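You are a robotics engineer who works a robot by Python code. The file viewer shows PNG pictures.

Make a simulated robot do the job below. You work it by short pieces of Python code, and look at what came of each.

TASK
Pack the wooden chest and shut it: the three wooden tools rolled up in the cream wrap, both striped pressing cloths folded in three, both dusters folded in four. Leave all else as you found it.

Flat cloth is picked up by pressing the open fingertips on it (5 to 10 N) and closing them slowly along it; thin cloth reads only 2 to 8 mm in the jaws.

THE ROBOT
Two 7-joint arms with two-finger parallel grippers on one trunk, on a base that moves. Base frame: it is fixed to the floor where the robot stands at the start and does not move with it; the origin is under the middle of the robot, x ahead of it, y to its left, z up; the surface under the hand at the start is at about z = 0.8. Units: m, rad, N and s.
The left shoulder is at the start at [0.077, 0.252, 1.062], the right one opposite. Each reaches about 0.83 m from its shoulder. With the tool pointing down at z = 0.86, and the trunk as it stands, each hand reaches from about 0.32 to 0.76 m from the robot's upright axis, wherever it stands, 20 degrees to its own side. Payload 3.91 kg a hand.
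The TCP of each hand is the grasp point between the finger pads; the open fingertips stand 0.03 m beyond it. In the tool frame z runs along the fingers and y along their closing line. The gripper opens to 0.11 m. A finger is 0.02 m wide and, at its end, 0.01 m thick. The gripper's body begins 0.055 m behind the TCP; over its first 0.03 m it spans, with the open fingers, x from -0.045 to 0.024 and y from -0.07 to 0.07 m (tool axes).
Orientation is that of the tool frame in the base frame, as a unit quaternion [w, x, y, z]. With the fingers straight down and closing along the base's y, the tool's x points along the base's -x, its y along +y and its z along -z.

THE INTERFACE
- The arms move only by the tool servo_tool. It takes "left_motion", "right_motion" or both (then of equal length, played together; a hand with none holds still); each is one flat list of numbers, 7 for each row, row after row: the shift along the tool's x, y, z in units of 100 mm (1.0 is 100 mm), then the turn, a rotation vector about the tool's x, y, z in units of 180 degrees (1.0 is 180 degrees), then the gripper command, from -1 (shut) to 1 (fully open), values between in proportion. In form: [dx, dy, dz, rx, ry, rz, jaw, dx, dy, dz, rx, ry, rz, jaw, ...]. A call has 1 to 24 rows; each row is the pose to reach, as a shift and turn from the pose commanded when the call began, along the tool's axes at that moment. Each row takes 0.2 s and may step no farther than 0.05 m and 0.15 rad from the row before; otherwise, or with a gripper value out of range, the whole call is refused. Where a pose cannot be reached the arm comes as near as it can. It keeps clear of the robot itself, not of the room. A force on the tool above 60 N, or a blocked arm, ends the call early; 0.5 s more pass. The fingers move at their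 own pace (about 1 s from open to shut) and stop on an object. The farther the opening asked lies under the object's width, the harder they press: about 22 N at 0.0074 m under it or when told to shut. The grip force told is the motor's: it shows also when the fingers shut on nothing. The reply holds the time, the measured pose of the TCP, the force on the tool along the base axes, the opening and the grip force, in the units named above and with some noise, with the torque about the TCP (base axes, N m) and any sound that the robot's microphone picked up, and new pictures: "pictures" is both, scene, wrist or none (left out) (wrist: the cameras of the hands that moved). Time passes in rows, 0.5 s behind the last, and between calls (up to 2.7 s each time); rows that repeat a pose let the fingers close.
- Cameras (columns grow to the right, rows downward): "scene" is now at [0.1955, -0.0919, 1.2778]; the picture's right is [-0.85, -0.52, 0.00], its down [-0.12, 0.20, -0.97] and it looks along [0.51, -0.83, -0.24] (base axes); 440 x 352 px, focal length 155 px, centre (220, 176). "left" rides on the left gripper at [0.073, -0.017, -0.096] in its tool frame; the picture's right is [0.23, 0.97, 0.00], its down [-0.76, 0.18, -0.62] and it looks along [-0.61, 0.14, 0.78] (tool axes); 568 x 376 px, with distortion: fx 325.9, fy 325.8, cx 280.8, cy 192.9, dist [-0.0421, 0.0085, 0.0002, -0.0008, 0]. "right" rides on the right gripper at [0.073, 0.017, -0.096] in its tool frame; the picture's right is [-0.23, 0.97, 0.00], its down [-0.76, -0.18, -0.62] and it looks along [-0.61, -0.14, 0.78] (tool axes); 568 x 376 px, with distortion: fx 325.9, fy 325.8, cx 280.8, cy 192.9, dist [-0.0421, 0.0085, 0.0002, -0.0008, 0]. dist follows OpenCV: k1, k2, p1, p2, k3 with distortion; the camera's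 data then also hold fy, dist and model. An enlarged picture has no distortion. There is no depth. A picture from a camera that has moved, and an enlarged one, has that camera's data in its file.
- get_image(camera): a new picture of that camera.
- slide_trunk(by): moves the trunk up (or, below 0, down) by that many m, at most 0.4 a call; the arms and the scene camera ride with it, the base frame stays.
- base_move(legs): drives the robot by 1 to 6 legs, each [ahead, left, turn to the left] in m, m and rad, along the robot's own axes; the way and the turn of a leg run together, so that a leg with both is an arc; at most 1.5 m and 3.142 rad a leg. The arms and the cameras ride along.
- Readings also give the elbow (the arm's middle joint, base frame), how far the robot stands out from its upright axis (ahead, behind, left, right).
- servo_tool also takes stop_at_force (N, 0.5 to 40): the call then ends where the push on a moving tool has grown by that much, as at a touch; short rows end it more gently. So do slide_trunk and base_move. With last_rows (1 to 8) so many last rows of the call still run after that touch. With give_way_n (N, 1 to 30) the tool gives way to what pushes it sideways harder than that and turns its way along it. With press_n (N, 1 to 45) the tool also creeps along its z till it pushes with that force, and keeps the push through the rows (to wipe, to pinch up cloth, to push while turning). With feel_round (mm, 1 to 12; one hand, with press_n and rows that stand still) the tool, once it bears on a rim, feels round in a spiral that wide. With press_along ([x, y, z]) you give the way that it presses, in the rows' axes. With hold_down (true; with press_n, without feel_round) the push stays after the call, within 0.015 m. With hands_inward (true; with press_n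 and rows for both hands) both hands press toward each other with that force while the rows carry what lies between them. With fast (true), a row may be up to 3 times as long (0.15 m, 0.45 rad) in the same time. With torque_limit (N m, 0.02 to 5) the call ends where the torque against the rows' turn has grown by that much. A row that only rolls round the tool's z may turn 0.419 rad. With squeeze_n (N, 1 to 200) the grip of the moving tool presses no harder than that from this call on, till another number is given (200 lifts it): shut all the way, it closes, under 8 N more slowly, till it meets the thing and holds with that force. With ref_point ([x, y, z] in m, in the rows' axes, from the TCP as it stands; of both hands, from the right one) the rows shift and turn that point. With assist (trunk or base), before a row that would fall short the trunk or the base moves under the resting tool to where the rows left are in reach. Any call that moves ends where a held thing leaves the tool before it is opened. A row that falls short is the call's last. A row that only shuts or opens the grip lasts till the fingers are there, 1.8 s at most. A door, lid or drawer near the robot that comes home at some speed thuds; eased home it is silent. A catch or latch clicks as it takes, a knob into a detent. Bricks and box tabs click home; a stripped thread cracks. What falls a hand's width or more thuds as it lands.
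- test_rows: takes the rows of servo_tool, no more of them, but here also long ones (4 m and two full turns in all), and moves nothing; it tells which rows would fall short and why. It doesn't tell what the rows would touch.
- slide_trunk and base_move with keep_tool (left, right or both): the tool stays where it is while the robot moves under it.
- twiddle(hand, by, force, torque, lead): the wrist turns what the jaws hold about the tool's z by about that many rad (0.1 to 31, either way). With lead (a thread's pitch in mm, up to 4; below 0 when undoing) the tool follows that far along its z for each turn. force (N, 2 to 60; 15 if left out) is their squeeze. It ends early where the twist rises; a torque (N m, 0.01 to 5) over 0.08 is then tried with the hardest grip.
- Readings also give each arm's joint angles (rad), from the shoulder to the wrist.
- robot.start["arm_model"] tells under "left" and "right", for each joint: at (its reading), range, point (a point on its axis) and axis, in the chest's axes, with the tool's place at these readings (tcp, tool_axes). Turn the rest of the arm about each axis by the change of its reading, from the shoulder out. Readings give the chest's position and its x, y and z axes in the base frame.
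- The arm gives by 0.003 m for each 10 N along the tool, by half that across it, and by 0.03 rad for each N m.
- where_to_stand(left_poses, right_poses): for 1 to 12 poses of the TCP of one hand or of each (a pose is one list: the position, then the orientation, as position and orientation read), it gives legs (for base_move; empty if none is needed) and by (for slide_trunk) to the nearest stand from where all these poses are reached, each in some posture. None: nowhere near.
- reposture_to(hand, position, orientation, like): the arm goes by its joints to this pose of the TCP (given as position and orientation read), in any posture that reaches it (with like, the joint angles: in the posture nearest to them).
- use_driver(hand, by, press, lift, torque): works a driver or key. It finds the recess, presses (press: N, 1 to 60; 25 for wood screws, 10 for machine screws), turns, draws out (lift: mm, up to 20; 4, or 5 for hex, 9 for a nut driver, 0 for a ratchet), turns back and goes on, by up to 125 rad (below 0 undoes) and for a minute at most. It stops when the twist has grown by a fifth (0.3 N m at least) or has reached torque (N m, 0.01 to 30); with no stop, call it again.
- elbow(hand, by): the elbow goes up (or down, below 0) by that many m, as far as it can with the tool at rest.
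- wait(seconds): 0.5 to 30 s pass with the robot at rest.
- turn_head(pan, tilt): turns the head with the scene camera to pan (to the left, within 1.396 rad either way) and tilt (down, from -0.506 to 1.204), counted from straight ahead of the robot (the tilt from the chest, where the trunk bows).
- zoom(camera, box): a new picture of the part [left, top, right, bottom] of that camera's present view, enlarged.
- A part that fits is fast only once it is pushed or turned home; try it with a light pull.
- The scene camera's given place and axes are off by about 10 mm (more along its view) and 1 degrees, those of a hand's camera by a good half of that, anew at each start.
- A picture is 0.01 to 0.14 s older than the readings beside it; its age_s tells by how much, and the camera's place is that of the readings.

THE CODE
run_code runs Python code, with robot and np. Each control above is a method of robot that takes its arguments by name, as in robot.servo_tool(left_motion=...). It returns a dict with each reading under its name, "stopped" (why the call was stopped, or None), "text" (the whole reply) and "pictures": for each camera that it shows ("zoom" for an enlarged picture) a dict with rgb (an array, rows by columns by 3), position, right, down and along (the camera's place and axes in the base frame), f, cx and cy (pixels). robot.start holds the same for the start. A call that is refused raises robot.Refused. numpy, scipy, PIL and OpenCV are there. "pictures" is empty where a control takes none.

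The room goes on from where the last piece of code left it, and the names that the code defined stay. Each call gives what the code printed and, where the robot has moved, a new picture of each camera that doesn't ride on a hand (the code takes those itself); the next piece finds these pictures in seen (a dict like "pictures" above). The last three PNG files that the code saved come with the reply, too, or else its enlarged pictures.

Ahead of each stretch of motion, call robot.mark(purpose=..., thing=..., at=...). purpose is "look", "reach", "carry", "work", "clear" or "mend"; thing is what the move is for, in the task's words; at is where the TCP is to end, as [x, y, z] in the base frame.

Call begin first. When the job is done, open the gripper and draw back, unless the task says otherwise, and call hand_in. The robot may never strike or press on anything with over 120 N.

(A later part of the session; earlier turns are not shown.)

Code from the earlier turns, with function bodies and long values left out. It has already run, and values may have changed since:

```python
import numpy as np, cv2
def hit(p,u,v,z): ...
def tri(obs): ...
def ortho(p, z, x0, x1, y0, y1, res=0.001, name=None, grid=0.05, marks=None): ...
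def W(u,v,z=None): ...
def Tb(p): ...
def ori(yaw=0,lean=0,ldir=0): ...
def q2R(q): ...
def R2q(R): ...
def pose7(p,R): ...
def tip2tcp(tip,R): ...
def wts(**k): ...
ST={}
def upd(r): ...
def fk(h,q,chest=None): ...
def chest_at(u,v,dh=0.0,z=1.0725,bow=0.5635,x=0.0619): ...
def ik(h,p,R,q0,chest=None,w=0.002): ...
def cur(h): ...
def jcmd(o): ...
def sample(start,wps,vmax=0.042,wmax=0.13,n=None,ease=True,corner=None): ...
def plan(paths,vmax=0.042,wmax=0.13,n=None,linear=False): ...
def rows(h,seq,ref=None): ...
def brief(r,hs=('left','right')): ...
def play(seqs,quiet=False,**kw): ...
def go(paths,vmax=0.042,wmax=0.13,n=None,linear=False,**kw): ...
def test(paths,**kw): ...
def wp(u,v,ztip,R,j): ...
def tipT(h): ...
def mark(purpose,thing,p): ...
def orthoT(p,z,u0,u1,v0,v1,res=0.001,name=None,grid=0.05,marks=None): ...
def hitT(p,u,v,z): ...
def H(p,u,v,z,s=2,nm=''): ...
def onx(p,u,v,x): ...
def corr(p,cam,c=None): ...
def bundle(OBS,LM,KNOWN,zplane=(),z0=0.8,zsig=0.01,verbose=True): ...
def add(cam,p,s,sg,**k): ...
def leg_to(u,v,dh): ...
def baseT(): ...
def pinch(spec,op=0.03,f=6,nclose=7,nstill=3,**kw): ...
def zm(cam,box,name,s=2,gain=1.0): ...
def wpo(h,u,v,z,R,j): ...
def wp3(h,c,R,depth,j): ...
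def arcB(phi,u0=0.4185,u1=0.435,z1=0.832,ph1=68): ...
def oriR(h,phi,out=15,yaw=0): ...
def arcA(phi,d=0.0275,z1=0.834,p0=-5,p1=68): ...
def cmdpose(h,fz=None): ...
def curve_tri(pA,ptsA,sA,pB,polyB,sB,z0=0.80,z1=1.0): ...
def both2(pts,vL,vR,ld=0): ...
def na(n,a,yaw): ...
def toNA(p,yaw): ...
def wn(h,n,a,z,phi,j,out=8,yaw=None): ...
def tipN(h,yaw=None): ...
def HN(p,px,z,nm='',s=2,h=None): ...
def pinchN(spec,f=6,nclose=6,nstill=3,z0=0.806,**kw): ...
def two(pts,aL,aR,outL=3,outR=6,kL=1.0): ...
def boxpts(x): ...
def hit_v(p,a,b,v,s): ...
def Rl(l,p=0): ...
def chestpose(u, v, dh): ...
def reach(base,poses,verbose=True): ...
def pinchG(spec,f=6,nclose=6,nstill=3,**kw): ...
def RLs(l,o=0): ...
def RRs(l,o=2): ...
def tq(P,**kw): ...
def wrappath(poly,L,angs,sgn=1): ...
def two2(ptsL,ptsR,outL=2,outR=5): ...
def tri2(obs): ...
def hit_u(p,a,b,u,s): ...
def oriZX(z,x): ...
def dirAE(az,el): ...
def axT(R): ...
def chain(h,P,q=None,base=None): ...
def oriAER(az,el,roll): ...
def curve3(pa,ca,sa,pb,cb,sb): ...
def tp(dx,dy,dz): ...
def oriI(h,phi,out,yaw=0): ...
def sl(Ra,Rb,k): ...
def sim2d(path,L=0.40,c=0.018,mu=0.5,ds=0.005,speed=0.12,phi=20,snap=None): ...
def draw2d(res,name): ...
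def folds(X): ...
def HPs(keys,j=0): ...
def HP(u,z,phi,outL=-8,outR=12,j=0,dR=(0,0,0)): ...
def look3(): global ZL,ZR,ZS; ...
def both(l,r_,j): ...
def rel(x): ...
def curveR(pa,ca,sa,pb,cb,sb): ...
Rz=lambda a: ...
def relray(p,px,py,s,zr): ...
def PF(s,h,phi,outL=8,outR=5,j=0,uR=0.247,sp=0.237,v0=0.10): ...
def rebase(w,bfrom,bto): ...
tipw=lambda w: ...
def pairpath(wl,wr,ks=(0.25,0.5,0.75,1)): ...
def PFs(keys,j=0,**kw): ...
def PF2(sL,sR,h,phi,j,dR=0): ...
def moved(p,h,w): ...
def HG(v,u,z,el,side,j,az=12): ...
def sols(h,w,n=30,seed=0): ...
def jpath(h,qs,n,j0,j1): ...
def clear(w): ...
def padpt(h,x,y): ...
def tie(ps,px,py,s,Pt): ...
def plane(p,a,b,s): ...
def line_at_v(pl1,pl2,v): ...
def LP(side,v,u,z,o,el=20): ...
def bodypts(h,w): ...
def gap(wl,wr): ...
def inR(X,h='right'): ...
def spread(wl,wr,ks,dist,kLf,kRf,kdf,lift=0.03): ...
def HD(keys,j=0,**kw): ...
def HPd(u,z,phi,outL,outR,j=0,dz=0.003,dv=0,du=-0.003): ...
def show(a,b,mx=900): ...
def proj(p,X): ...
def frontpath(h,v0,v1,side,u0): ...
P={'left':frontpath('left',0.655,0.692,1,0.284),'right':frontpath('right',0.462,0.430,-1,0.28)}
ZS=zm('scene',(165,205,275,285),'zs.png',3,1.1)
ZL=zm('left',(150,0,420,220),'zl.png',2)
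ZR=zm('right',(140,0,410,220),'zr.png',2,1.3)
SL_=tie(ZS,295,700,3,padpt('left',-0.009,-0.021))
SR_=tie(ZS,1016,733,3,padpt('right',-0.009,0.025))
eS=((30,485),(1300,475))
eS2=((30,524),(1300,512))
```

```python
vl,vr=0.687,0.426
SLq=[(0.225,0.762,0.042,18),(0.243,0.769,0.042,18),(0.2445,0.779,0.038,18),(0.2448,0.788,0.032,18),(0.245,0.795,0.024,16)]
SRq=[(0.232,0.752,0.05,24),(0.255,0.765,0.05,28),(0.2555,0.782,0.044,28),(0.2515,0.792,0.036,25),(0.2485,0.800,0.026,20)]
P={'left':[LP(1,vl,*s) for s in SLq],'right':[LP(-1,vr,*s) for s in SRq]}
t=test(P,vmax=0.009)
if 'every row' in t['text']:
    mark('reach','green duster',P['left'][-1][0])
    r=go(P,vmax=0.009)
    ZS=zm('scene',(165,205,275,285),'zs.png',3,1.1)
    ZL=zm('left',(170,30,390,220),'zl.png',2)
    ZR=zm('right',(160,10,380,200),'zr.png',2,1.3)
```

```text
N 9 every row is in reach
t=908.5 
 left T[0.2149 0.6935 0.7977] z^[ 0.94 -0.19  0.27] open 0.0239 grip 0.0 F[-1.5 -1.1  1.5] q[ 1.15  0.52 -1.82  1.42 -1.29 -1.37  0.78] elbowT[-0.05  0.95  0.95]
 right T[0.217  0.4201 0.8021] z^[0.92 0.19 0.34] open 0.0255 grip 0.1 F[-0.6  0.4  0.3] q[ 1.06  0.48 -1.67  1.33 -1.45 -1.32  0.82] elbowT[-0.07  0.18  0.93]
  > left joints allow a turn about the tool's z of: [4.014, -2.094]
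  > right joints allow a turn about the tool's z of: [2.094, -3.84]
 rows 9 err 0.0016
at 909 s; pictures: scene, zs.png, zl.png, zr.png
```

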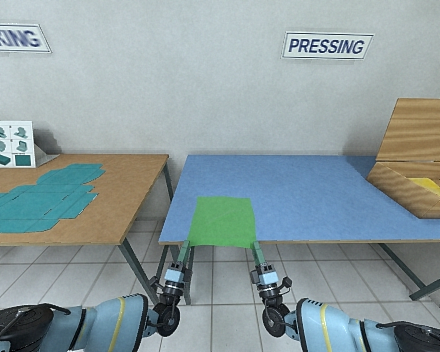

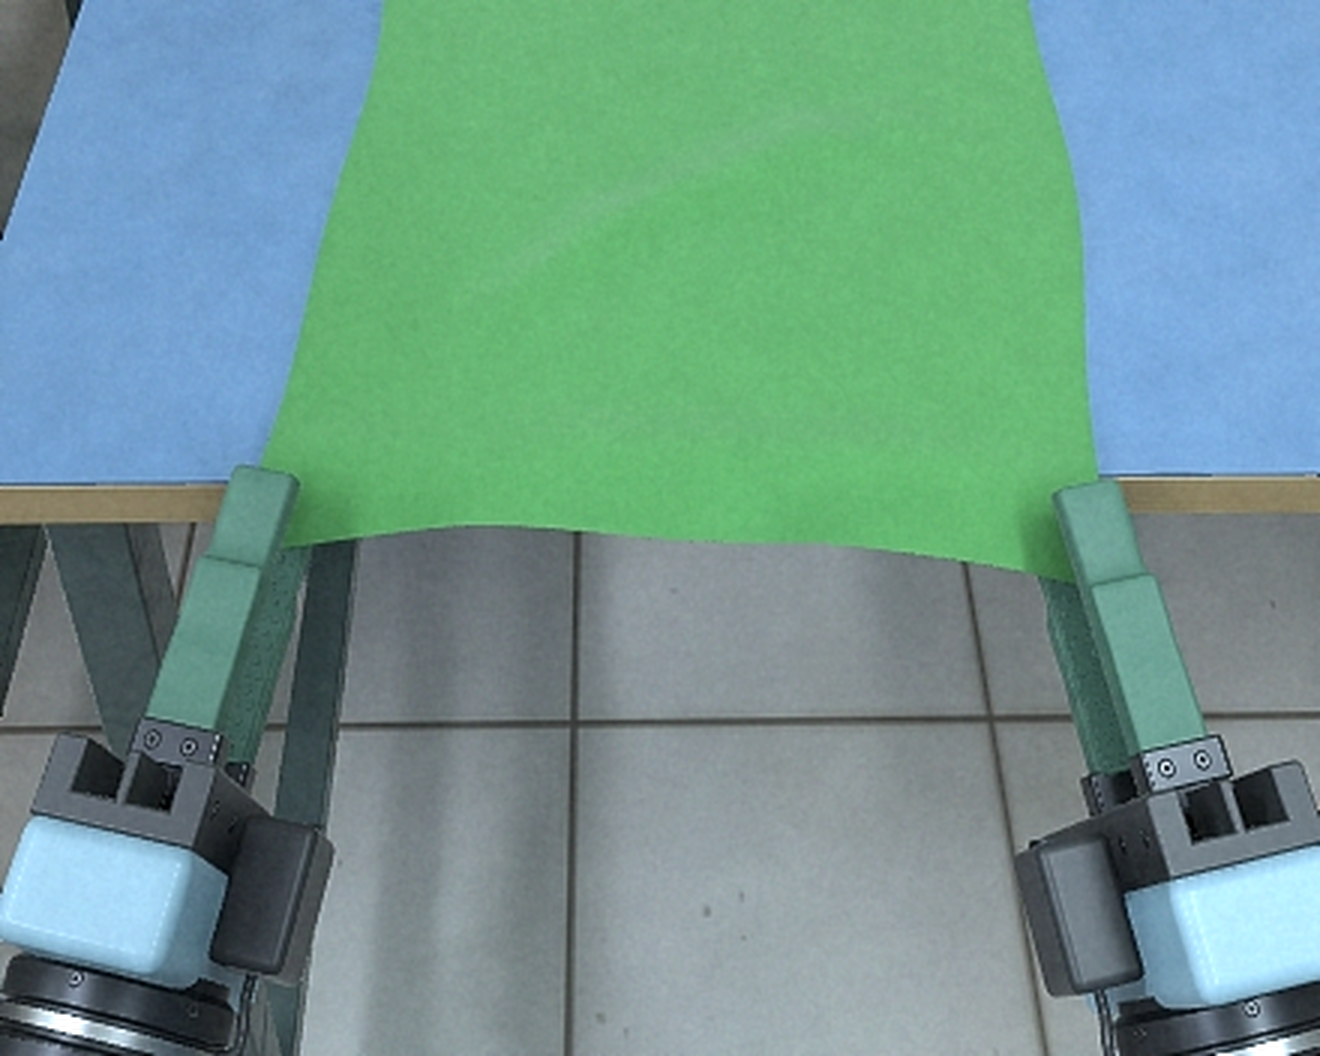

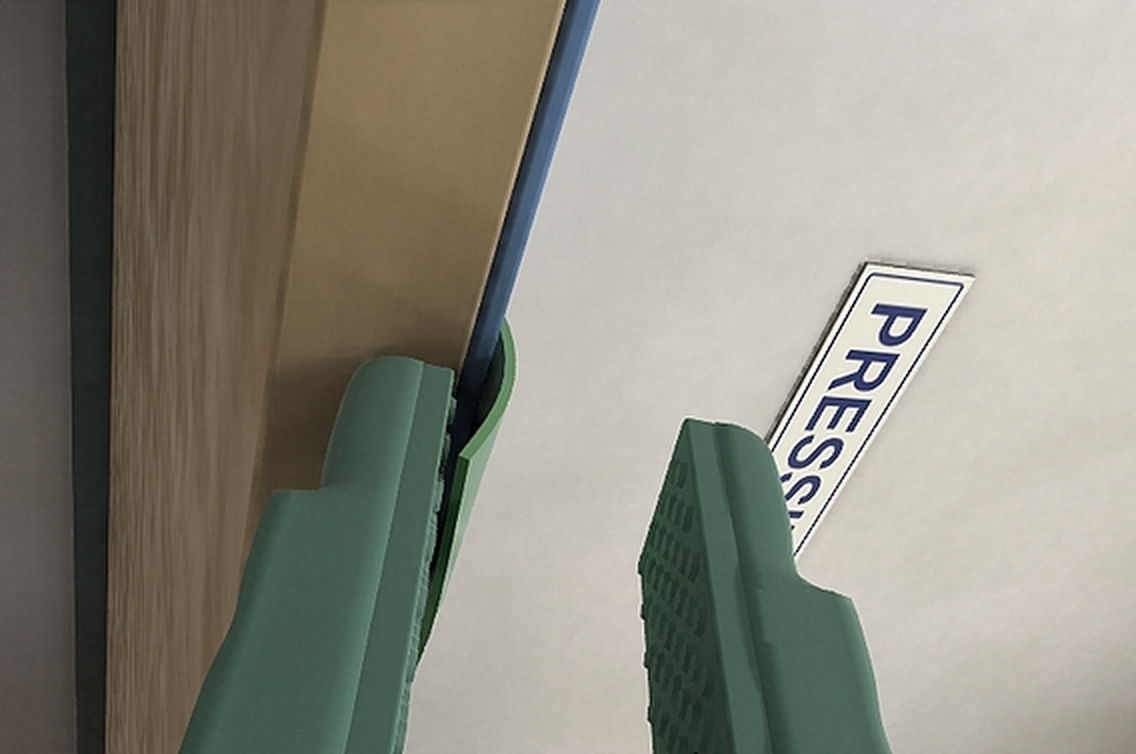

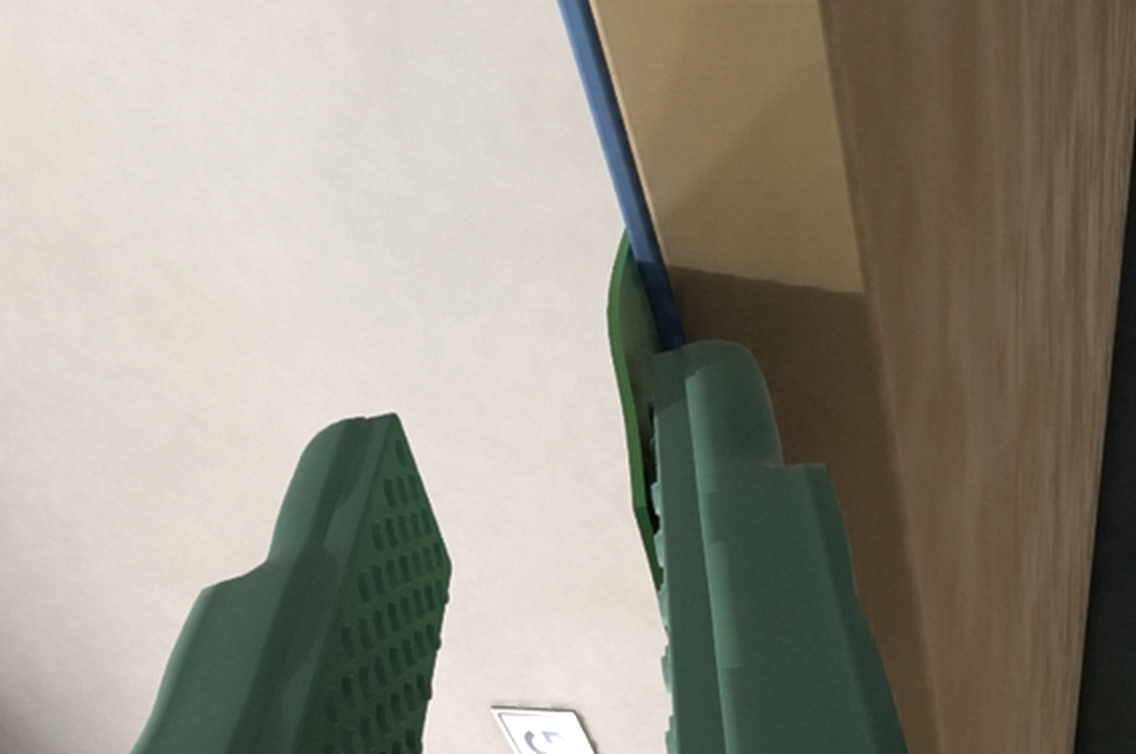

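```python
SLq=[(0.246,0.798,0.013,16),(0.2465,0.7995,0.0,16),(0.2465,0.7995,0.0,16)]
SRq=[(0.2485,0.801,0.014,19),(0.2485,0.802,0.0,18),(0.2485,0.802,0.0,18)]
r=play({'left':[LP(1,vl,*s) for s in SLq],'right':[LP(-1,vr,*s) for s in SRq]})
ZL=zm('left',(170,30,390,220),'zl.png',2)
ZR=zm('right',(160,10,380,200),'zr.png',2,1.3)
BF=(-0.067,0.309,-35.0); b2=(*baseT()[0],baseT()[1])
kw1=dict(uR=0.25,sp=0.250,v0=0.05)
wl_c,wr_c=PF(-0.008,0.32,14,10,8,**kw1)
wl0,wr0=rebase(wl_c,b2,BF),rebase(wr_c,b2,BF); print(tipw(wl0),tipw(wr0))
def pairpose(m,yaw,phi,sp,outL=12,outR=12):
    e=dirAE(90+yaw,0); m=np.array(m)
    return wp(*(m+e*sp/2),oriR('left',phi,outL,yaw),0), wp(*(m-e*sp/2+[0.004,-0.003,0.003]),oriR('right',phi,outR,yaw),0)
Q=[pairpose((0.248,0.558,0.825),0,102,0.255),pairpose((0.275,0.56,0.89),-2,82,0.252),pairpose((0.29,0.565,0.97),-10,60,0.25),pairpose((0.27,0.575,1.05),-25,38,0.25),pairpose((0.23,0.59,1.10),-42,23,0.25,11,10),(wl0,wr0)]
P={'left':[q[0] for q in Q],'right':[q[1] for q in Q]}
chain('left',P['left']);chain('right',P['right']); t=test(P,vmax=0.025,wmax=0.11)
```

```text
t=909.5 
 left T[0.2179 0.6927 0.7912] z^[ 0.94 -0.21  0.28] open 0.0019 grip 21.9 F[-0.8 -0.8  1.7] q[ 1.14  0.5  -1.83  1.37 -1.3  -1.37  0.81] elbowT[-0.05  0.94  0.95]
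 right T[0.2209 0.4201 0.7924] z^[0.93 0.2  0.31] open 0.0019 grip 22.2 F[-0.8  0.1  0.3] q[ 1.06  0.48 -1.67  1.32 -1.44 -1.28  0.83] elbowT[-0.07  0.18  0.93]
  > left joints allow a turn about the tool's z of: [4.014, -2.094]
  > right joints allow a turn about the tool's z of: [2.094, -3.84]
 rows 3 err 0.0005
[0.29903761 0.66710405 1.122     ] [0.09640287 0.52939362 1.125     ]
left [ 1.2   0.57 -1.82  1.55 -1.2  -1.31  0.65] 0.0 elb [-0.05  0.96  0.97] wr [0.04 0.73 0.78]
left [ 1.47  0.73 -1.8   1.91 -0.6  -1.08  0.37] 0.0 elb [-0.02  1.01  1.05] wr [0.07 0.74 0.92]
left [ 1.99  0.8  -1.92  1.96  0.32 -0.73  0.02] 0.0 elb [-0.    1.02  1.17] wr [0.14 0.77 1.08]
left [ 2.02  0.75 -1.53  1.64  1.51 -0.97 -1.14] 0.0 elb [0.01 1.01 1.19] wr [0.22 0.79 1.22]
left [ 2.11  0.55 -1.44  1.28  1.82 -1.4  -1.58] 0.0 elb [0.04 0.95 1.23] wr [0.28 0.77 1.3 ]
left [ 2.18  0.38 -1.45  1.06  1.88 -1.65 -1.82] 0.0 elb [0.06 0.9  1.25] wr [0.3  0.73 1.33]
right [ 1.11  0.57 -1.66  1.53 -1.28 -1.19  0.62] 0.0 elb [-0.07  0.15  0.95] wr [0.04 0.38 0.78]
right [ 1.35  0.68 -1.63  1.91 -0.59 -1.11  0.24] 0.0 elb [-0.04  0.12  1.01] wr [0.06 0.39 0.92]
right [ 1.59  0.64 -1.46  2.08  0.21 -1.39 -0.03] 0.0 elb [0.   0.13 1.08] wr [0.08 0.43 1.08]
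right [ 1.76  0.44 -1.2   2.05  0.8  -1.88  0.1 ] 0.0 elb [0.04 0.18 1.12] wr [0.08 0.47 1.22]
right [ 2.03  0.3  -1.25  1.95  1.32 -2.01  0.64] 0.0 elb [0.06 0.23 1.21] wr [0.06 0.52 1.3 ]
right [ 2.13  0.2  -1.25  1.89  1.6  -2.01  1.04] 0.0 elb [0.06 0.26 1.24] wr [0.04 0.56 1.34]
N 20 every row is in reach
at 910 s; pictures: scene, zl.png, zr.png
```

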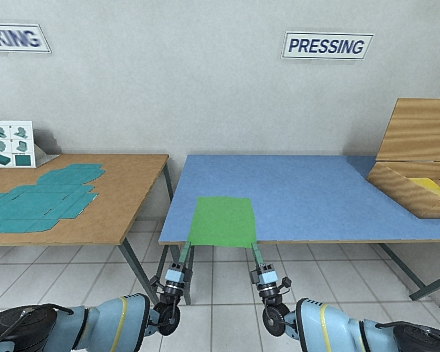

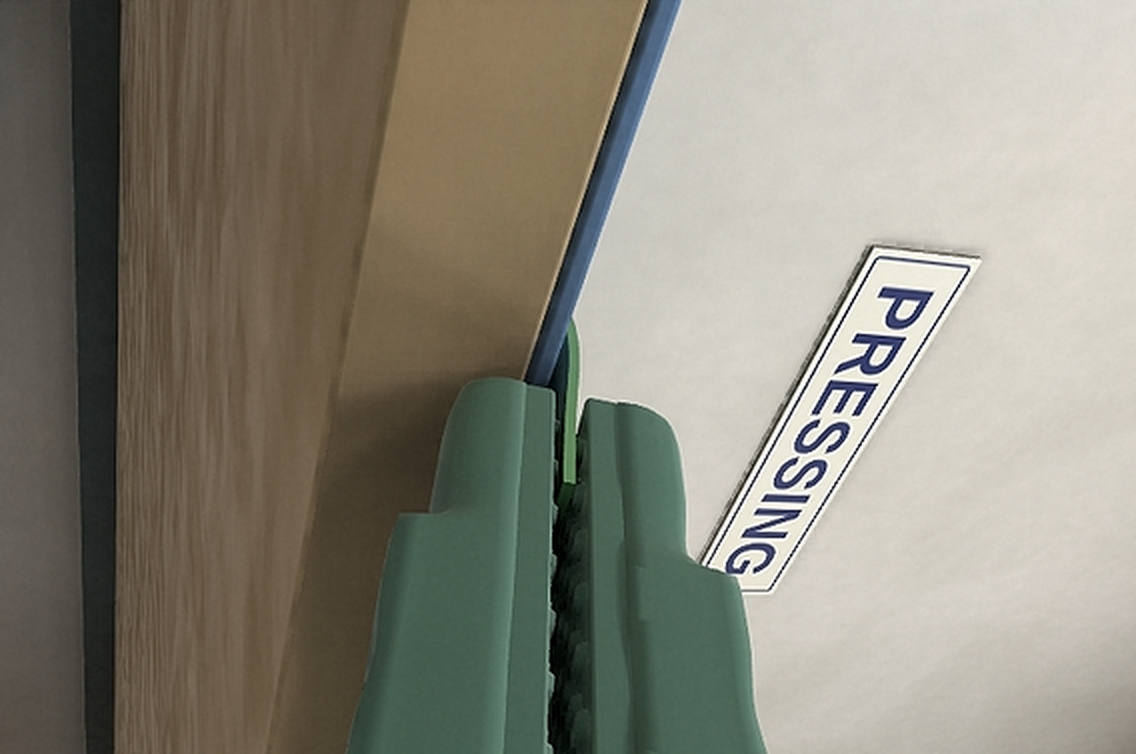

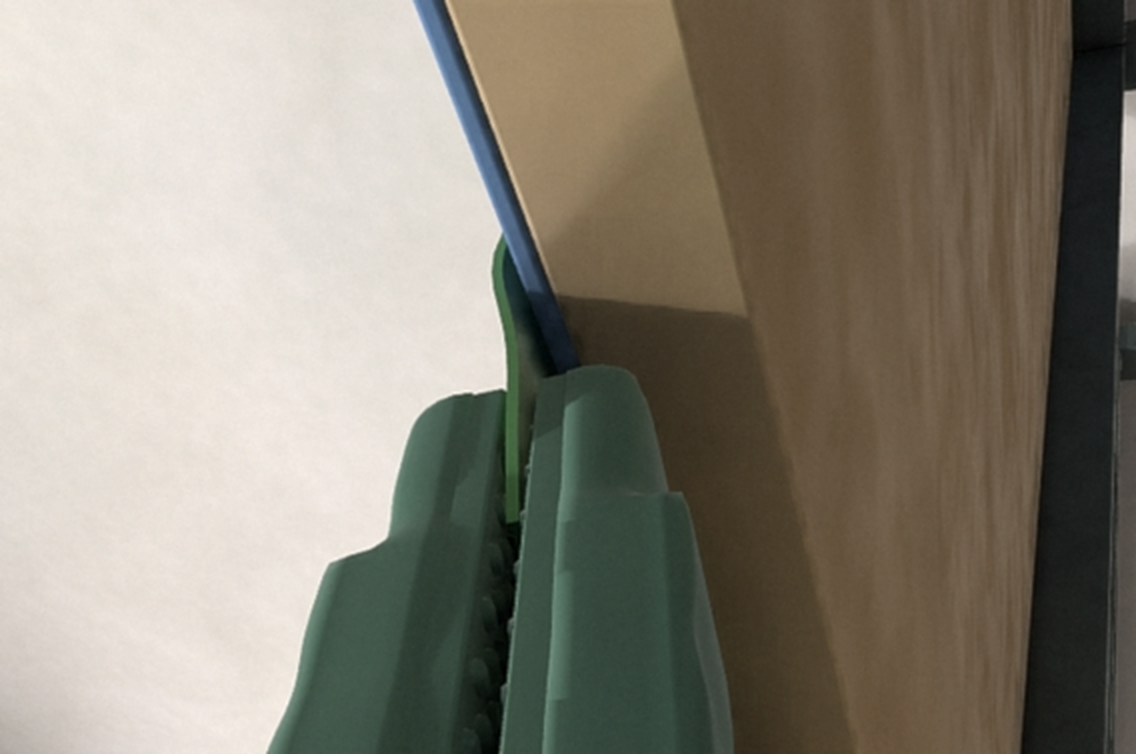

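```python
mark('carry','green duster',wl0[0])
r=go(P,vmax=0.024,wmax=0.10)
```

```text
t=914.2 
 left T[0.2973 0.6768 1.1506] z^[-0.01 -0.3  -0.95] open 0.0019 grip 22.0 F[-2.2  3.3  3.6] q[ 2.35  0.38 -1.81  1.07  2.17 -1.48 -1.89] elbowT[0.04 0.9  1.29]
 right T[0.0882 0.5331 1.1539] z^[ 0.25 -0.12 -0.96] open 0.0019 grip 22.2 F[ 0.2 -0.3  0.2] q[ 2.19  0.22 -1.31  1.89  1.64 -1.94  1.04] elbowT[0.06 0.26 1.26]
  > left joints allow a turn about the tool's z of: [1.047, -5.061]
  > right joints allow a turn about the tool's z of: [1.92, -4.014]
 rows 21 err 0.0022
at 915 s; pictures: scene
```

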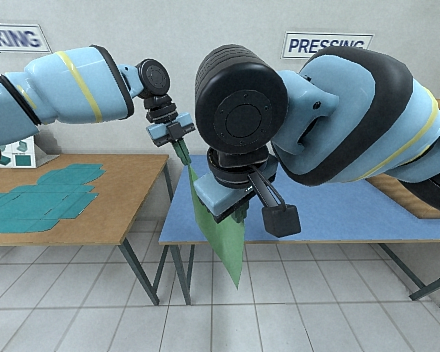

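```python
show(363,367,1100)
mark('carry','green duster',wl_c[0])
lg=leg_to(*BF); print(lg)
r=upd(robot.base_move(legs=[lg])); print(r['stopped'],baseT(),tipT('left'),tipT('right'))
ch=chestpose(*baseT()[0],baseT()[1])
```

```text
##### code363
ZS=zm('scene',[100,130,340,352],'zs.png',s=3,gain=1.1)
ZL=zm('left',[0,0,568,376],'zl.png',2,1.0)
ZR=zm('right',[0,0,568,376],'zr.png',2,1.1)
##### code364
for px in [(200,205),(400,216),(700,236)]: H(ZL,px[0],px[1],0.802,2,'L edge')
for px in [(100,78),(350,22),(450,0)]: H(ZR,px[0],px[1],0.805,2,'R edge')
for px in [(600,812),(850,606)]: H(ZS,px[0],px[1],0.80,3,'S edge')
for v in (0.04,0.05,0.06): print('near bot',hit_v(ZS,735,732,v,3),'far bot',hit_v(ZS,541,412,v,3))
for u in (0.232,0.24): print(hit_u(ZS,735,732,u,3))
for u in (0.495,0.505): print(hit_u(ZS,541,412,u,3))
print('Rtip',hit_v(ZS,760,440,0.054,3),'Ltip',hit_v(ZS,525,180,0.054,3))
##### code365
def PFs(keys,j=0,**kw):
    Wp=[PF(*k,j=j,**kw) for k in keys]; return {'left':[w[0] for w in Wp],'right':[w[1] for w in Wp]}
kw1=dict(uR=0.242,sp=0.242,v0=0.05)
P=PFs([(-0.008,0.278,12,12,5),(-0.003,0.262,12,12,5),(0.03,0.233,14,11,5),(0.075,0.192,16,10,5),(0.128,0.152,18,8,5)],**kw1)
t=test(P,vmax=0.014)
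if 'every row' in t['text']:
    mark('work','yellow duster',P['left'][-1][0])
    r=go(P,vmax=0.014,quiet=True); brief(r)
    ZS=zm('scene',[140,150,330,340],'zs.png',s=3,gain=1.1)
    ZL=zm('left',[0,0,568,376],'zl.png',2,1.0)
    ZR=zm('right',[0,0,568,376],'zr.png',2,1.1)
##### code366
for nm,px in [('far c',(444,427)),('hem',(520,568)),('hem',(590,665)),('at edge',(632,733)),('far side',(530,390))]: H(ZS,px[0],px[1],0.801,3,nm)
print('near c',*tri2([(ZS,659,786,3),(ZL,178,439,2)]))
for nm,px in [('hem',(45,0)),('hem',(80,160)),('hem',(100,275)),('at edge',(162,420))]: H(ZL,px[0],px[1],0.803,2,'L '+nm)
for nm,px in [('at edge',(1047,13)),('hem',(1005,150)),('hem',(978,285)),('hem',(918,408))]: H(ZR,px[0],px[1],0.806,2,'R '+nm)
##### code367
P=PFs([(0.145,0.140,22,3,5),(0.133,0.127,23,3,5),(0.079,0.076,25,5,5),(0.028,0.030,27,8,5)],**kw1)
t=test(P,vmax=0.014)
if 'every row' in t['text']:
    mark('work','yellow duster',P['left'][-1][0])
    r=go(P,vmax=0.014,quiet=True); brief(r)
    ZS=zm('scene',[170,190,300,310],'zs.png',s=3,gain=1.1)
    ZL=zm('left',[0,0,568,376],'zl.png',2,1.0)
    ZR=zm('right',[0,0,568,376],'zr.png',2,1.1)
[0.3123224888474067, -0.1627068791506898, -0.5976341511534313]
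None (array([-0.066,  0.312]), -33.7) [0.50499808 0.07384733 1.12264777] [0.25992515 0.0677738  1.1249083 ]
at 919 s; pictures: scene
```

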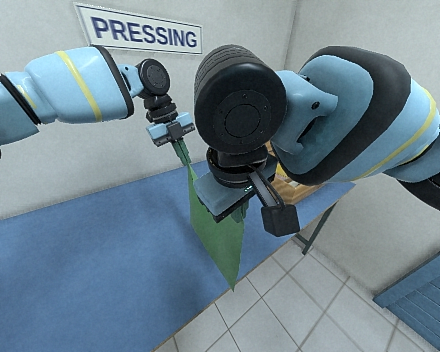

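```python
kw1=dict(uR=0.252,sp=0.250,v0=0.06)
P=PFs([(-0.008,0.288,12,11,9)],**kw1)
r=go(P,vmax=0.012)
```

```text
t=922.4 
 left T[0.5077 0.0735 1.1179] z^[-0.19 -0.2  -0.96] open 0.0019 grip 21.7 F[0.1 4.4 3.6] q[ 2.29  0.35 -1.83  1.04  2.16 -1.47 -1.92] elbowT[0.42 0.39 1.28]
 right T[0.2527 0.0744 1.1214] z^[ 0.16 -0.21 -0.97] open 0.0019 grip 21.4 F[-0.4 -0.3  0. ] q[ 2.2   0.27 -1.42  1.96  1.63 -1.8   1.08] elbowT[ 0.07 -0.15  1.26]
  > left joints allow a turn about the tool's z of: [1.047, -5.236]
  > right joints allow a turn about the tool's z of: [1.92, -4.014]
 rows 3 err 0.0011
at 923 s; pictures: scene
```

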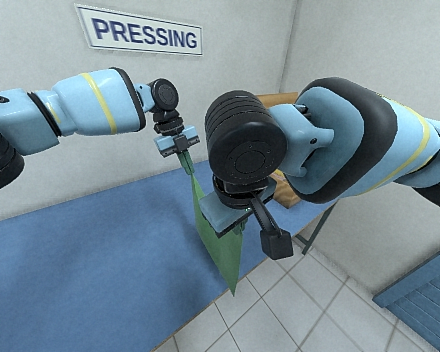

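```python
ZS=zm('scene',[120,140,330,340],'zs.png',s=3,gain=1.1)
ZL=zm('left',[0,0,568,376],'zl.png',2,1.0)
ZR=zm('right',[0,0,568,376],'zr.png',2,1.1)
print(tipT('left'),tipT('right'))
```

```text
[0.50203555 0.06740485 1.08907973] [0.25734373 0.068138   1.09243004]
at 923 s; pictures: zs.png, zl.png, zr.png
```

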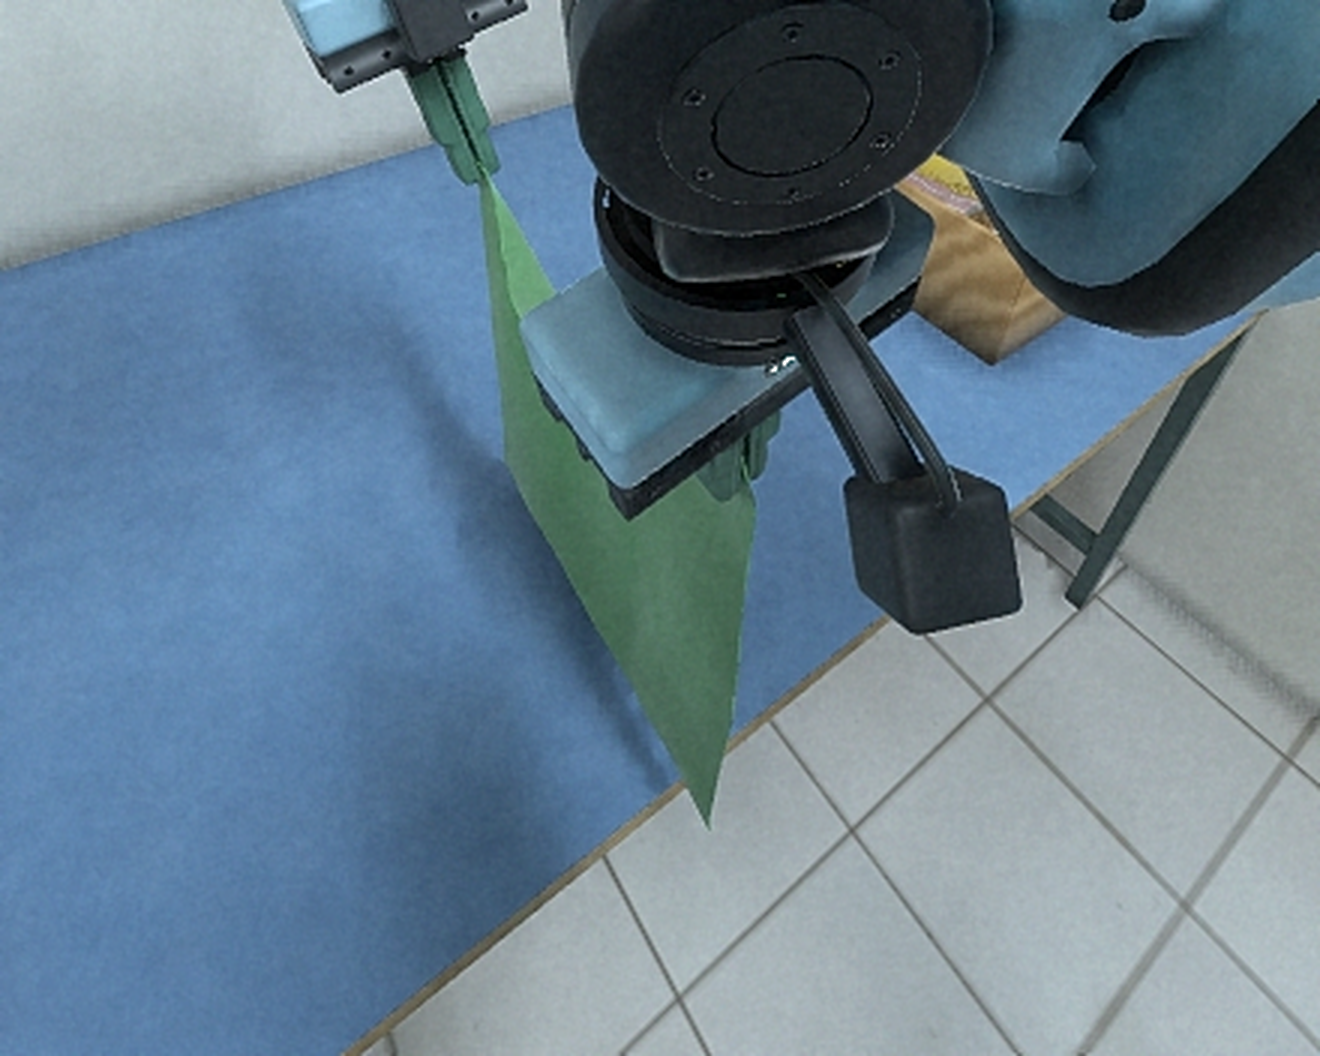

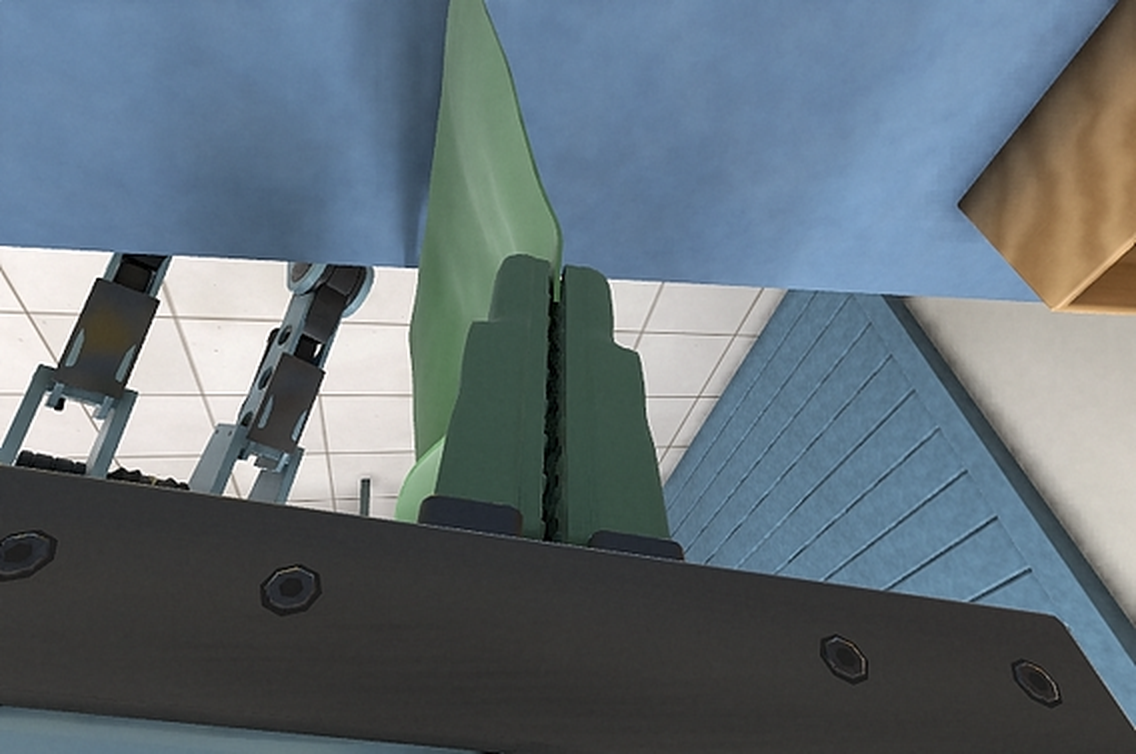

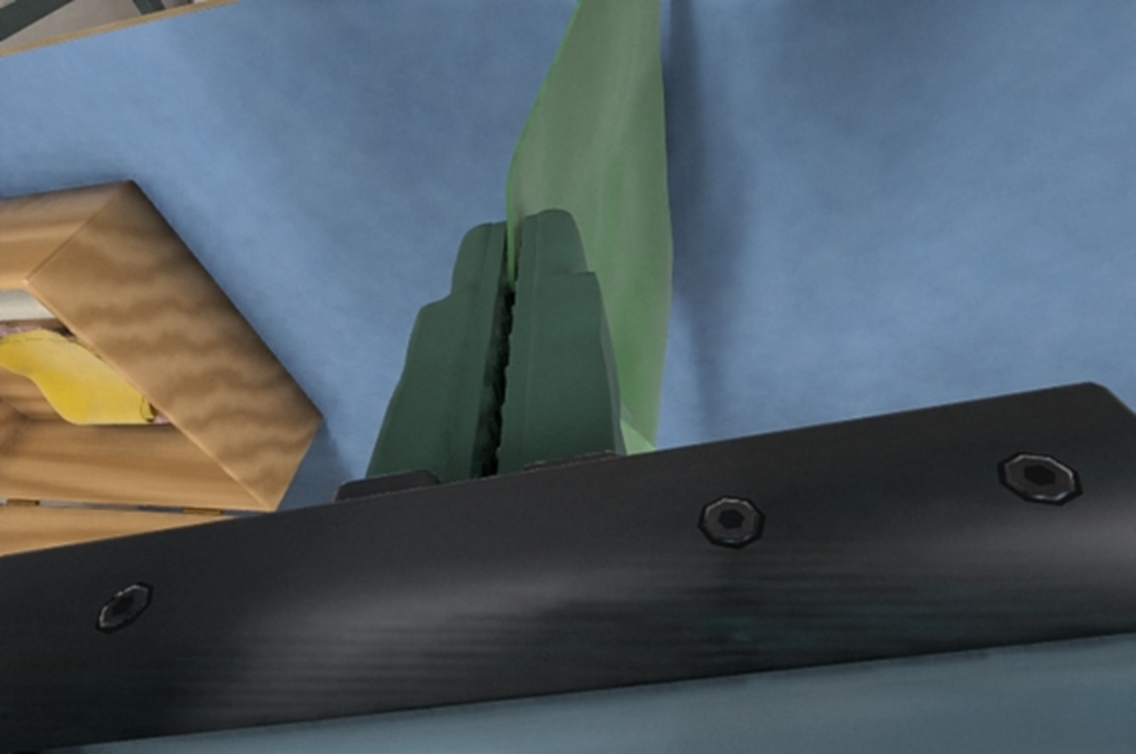

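```python
print(tipT('left'), tipT('right'))
for px in [(100,250),(400,266),(700,284)]: H(ZL,px[0],px[1],0.799,2,'L edge')
for px in [(20,52),(120,28),(235,2)]: H(ZR,px[0],px[1],0.803,2,'R edge')
for px in [(345,1050),(600,843),(680,781),(880,618)]: H(ZS,px[0],px[1],0.80,3,'S edge')
print('near bot',tri2([(ZS,709,829,3),(ZL,411,335,2)]))
for v in (0.055,0.065,0.075): print('near bot',hit_v(ZS,709,829,v,3),'far bot',hit_v(ZS,506,463,v,3))
print('near top',hit_v(ZS,752,490,0.066,3),'near mid',hit_v(ZS,742,640,0.062,3),hit_v(ZS,733,720,0.064,3),'Ltip',hit_v(ZS,482,178,0.067,3))
print('far bot',tri2([(ZS,506,463,3),(ZR,672,250,2)]))
```

```text
[0.50203555 0.06740485 1.08907973] [0.25734373 0.068138   1.09243004]
L edge [0.2596 0.2962 0.799 ]
L edge [0.2638 0.0924 0.799 ]
L edge [ 0.2669 -0.1669  0.799 ]
R edge [ 0.2626 -0.3738  0.803 ]
R edge [ 0.262  -0.2811  0.803 ]
R edge [ 0.2622 -0.1877  0.803 ]
S edge [0.2584 0.2733 0.8   ]
S edge [0.2611 0.1302 0.8   ]
S edge [0.261  0.0753 0.8   ]
S edge [ 0.2643 -0.097   0.8   ]
near bot (array([0.2253, 0.0835, 0.8361]), [0.0008, 0.0008])
near bot [0.2504 0.055  0.7194] far bot [0.5394 0.055  0.7693]
near bot [0.2419 0.065  0.7593] far bot [0.5128 0.065  0.8061]
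near bot [0.2333 0.075  0.7992] far bot [0.4862 0.075  0.8428]
near top [0.2495 0.066  1.0837] near mid [0.2448 0.062  0.9741] [0.2398 0.064  0.9063] Ltip [0.4939 0.067  1.0913]
far bot (array([0.5465, 0.0507, 0.7354]), [0.0143, 0.0143])
at 923 s; pictures: none, as the robot has not moved
```

```python
def PG(s,h,phi,outL=10,outR=8,j=0,uR=0.254,sp=0.251,v0=0.072,dzL=0.004,dsR=0):
    return wpo('left',uR+sp,v0-s,0.802+h+dzL,oriR('left',phi,outL,-90),j), wpo('right',uR,v0-s-dsR,0.802+h,oriR('right',phi,outR,-90),j)
def PGs(keys,**kw):
    Q=[PG(*k,**kw) for k in keys]; return {'left':[q[0] for q in Q],'right':[q[1] for q in Q]}
P=PGs([(0.003,0.275,12,11,9),(0.006,0.259,12,11,9),(0.033,0.231,14,11,9),(0.075,0.191,16,10,8),(0.125,0.149,18,9,8)])
t=test(P,vmax=0.014)
if 'every row' in t['text']:
    mark('work','green duster',P['left'][-1][0])
    r=go(P,vmax=0.014,quiet=True); brief(r)
    ZS=zm('scene',[140,150,330,340],'zs.png',s=3,gain=1.1)
    ZL=zm('left',[0,0,568,376],'zl.png',2,1.0)
    ZR=zm('right',[0,0,568,376],'zr.png',2,1.1)
```

```text
N 14 every row is in reach
t=926.6 
 left T[ 0.5092 -0.0441  0.9841] z^[-0.16 -0.3  -0.94] open 0.0019 grip 21.7 F[-0.2  4.1  3.6] q[ 1.98 -0.06 -1.78  0.44  2.06 -1.31 -2.14] elbowT[0.37 0.27 1.18]
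 right T[ 0.2548 -0.0446  0.9824] z^[ 0.14 -0.3  -0.94] open 0.0019 grip 22.4 F[-0.7  0.1 -0.1] q[ 2.07  0.51 -1.74  2.01  1.31 -1.58  0.9 ] elbowT[ 0.02 -0.21  1.2 ]
  > left joints allow a turn about the tool's z of: [0.873, -5.236]
  > right joints allow a turn about the tool's z of: [2.269, -3.84]
at 927 s; pictures: scene, zs.png, zl.png, zr.png
```

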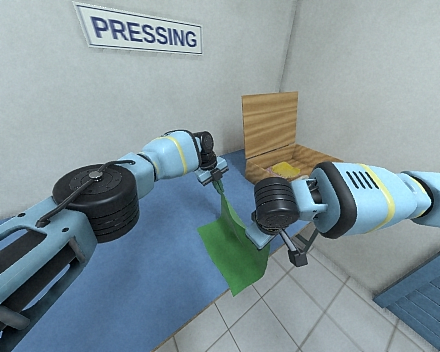

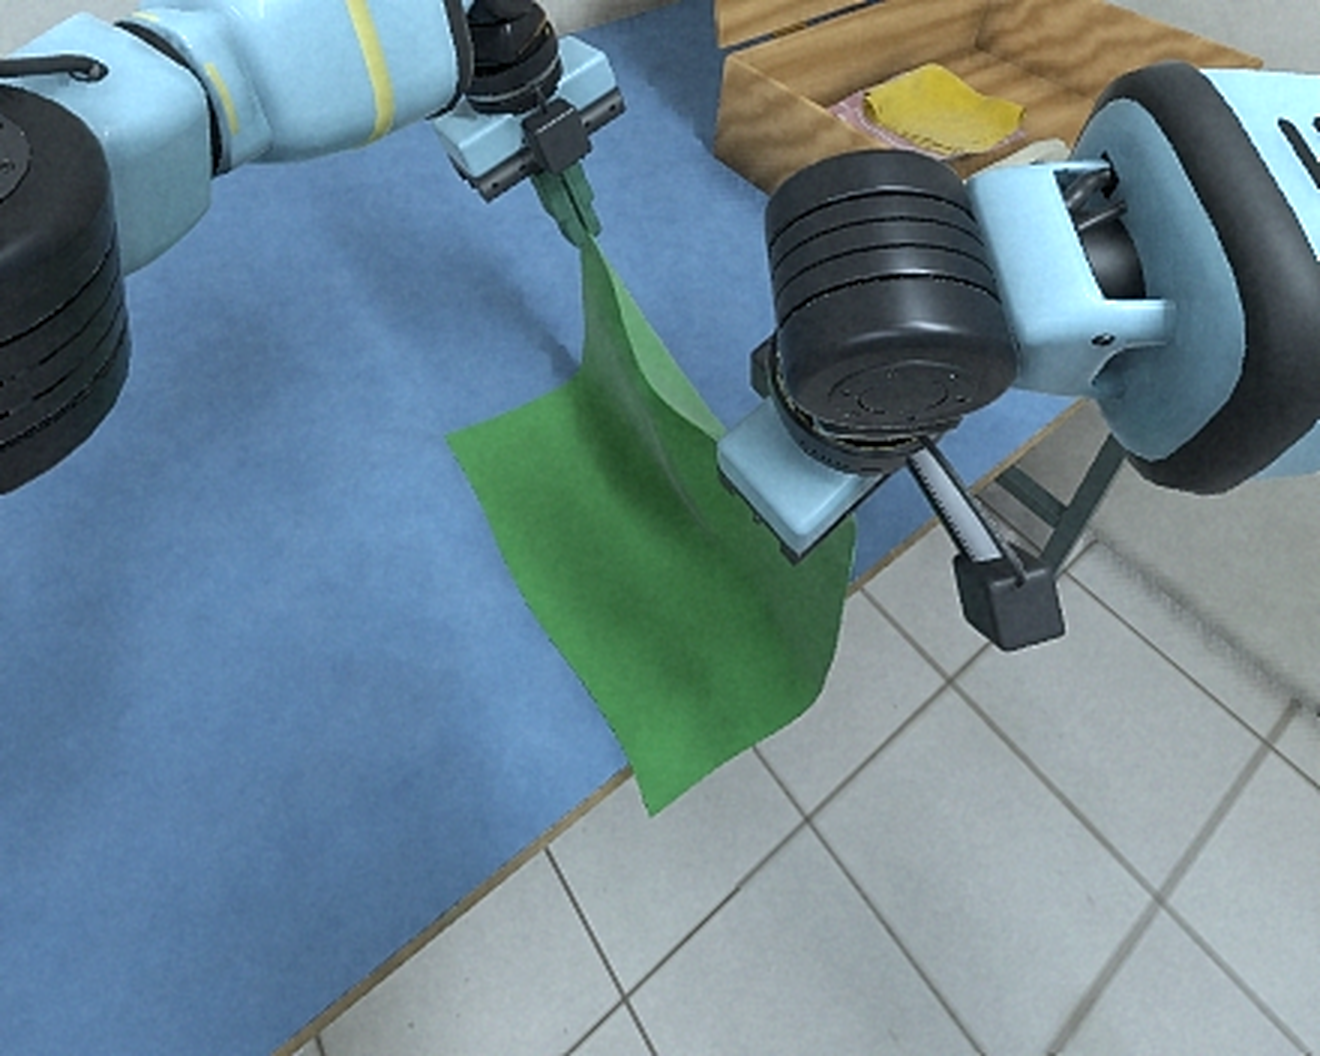

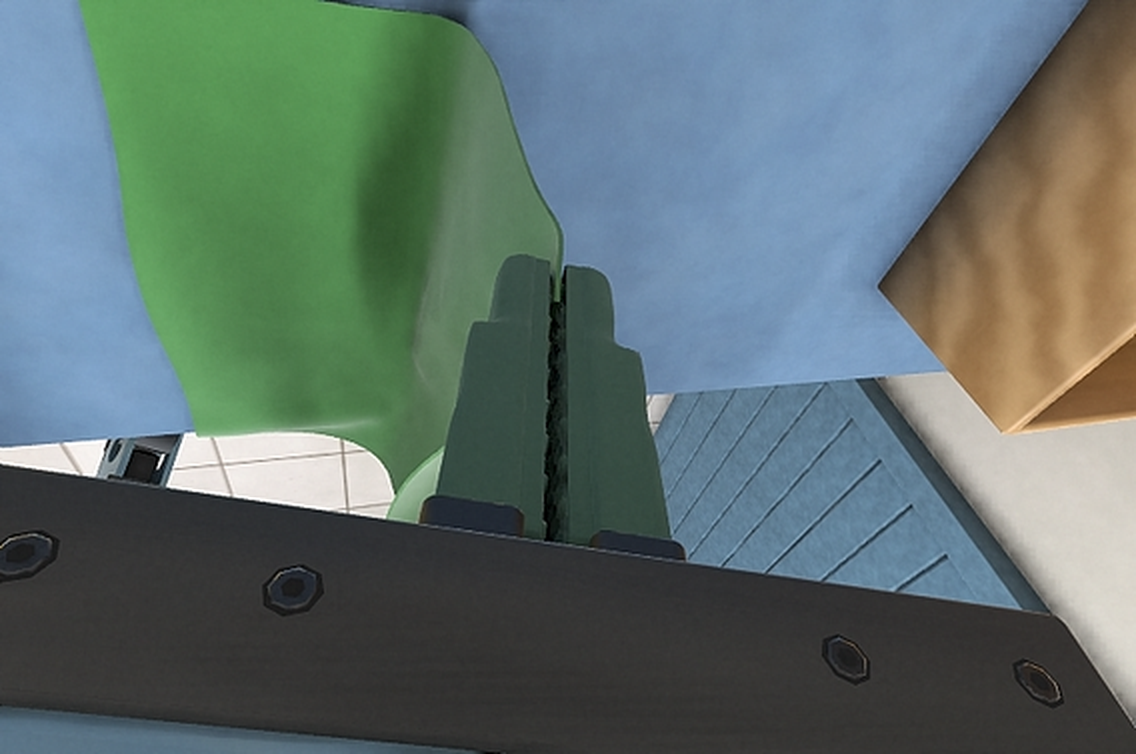

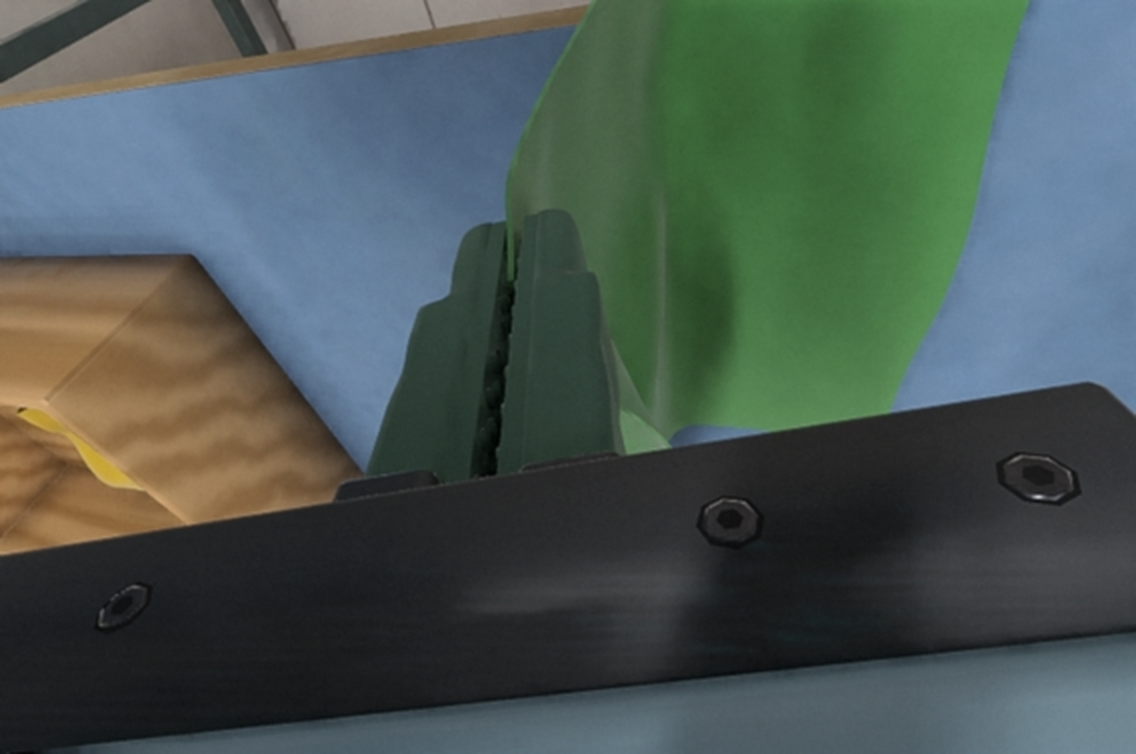

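```python
for nm,px in [('far c',(446,437)),('hem',(510,572)),('hem',(590,690)),('at edge',(630,762)),('far side',(560,388))]: H(ZS,px[0],px[1],0.801,3,nm)
print('near c',*tri2([(ZS,651,816,3),(ZL,198,435,2)]))
for nm,px in [('hem',(82,0)),('hem',(118,170)),('hem',(140,290)),('at edge',(190,420)),('far side',(330,2)),('far side',(430,14))]: H(ZL,px[0],px[1],0.801,2,'L '+nm)
for nm,px in [('hem',(1028,0)),('hem',(985,170)),('hem',(950,290)),('hem',(892,410)),('edge',(300,65)),('edge',(560,28))]: H(ZR,px[0],px[1],0.805,2,'R '+nm)
for z in (0.785,0.79,0.795): H(ZS,651,816,z,3,'near c'); H(ZS,755,745,z,3,'near side')
```

```text
far c [0.5096 0.0632 0.801 ]
hem [0.392  0.0743 0.801 ]
hem [0.3043 0.07   0.801 ]
at edge [0.2617 0.0719 0.801 ]
far side [ 0.5024 -0.0346  0.801 ]
near c [0.2402 0.0743 0.7822] [0.0018, 0.0018]
L hem [0.4973 0.0632 0.801 ]
L hem [0.4365 0.0682 0.801 ]
L hem [0.3757 0.0745 0.801 ]
L at edge [0.2797 0.0718 0.801 ]
L far side [ 0.5071 -0.0125  0.801 ]
L far side [ 0.5079 -0.0474  0.801 ]
R hem [0.2744 0.0644 0.805 ]
R hem [0.3332 0.0665 0.805 ]
R hem [0.3921 0.0667 0.805 ]
R hem [0.4777 0.0561 0.805 ]
R edge [ 0.2631 -0.2138  0.805 ]
R edge [ 0.2633 -0.0892  0.805 ]
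near c [0.239  0.0732 0.785 ]
near side [0.2333 0.0017 0.785 ]
near c [0.238  0.0744 0.79  ]
near side [0.2323 0.0035 0.79  ]
near c [0.2369 0.0757 0.795 ]
near side [0.2312 0.0054 0.795 ]
at 927 s; pictures: none, as the robot has not moved
```

```python
Q=[PG(0.135,0.137,21,5,8,uR=0.253),PG(0.128,0.123,23,4,8,uR=0.252),PG(0.079,0.076,25,6,8,uR=0.250),PG(0.030,0.030,27,9,8,uR=0.248,dsR=0.002,dzL=0.002)]
P={'left':[q[0] for q in Q],'right':[q[1] for q in Q]}
t=test(P,vmax=0.014)
if 'every row' in t['text']:
    mark('work','green duster',P['left'][-1][0])
    r=go(P,vmax=0.014,quiet=True); brief(r)
    ZS=zm('scene',[170,190,300,310],'zs.png',s=3,gain=1.1)
    ZL=zm('left',[0,0,568,376],'zl.png',2,1.0)
    ZR=zm('right',[0,0,568,376],'zr.png',2,1.1)
```

```text
N 13 every row is in reach
t=930.0 
 left T[0.5039 0.0549 0.8598] z^[-0.16 -0.45 -0.88] open 0.0019 grip 21.6 F[-0.3  3.4  3.4] q[ 1.86  0.43 -1.89  1.17  1.98 -0.81 -2.04] elbowT[0.44 0.41 1.14]
 right T[0.2483 0.0533 0.8616] z^[ 0.14 -0.45 -0.88] open 0.0019 grip 21.6 F[-0.7  0.2  0.3] q[ 1.84  0.15 -1.93  1.92  1.04 -1.67  1.24] elbowT[ 0.1  -0.13  1.13]
  > left joints allow a turn about the tool's z of: [1.047, -5.411]
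  > right joints allow a turn about the tool's z of: [1.92, -4.363]
at 930 s; pictures: scene, zs.png, zl.png, zr.png
```

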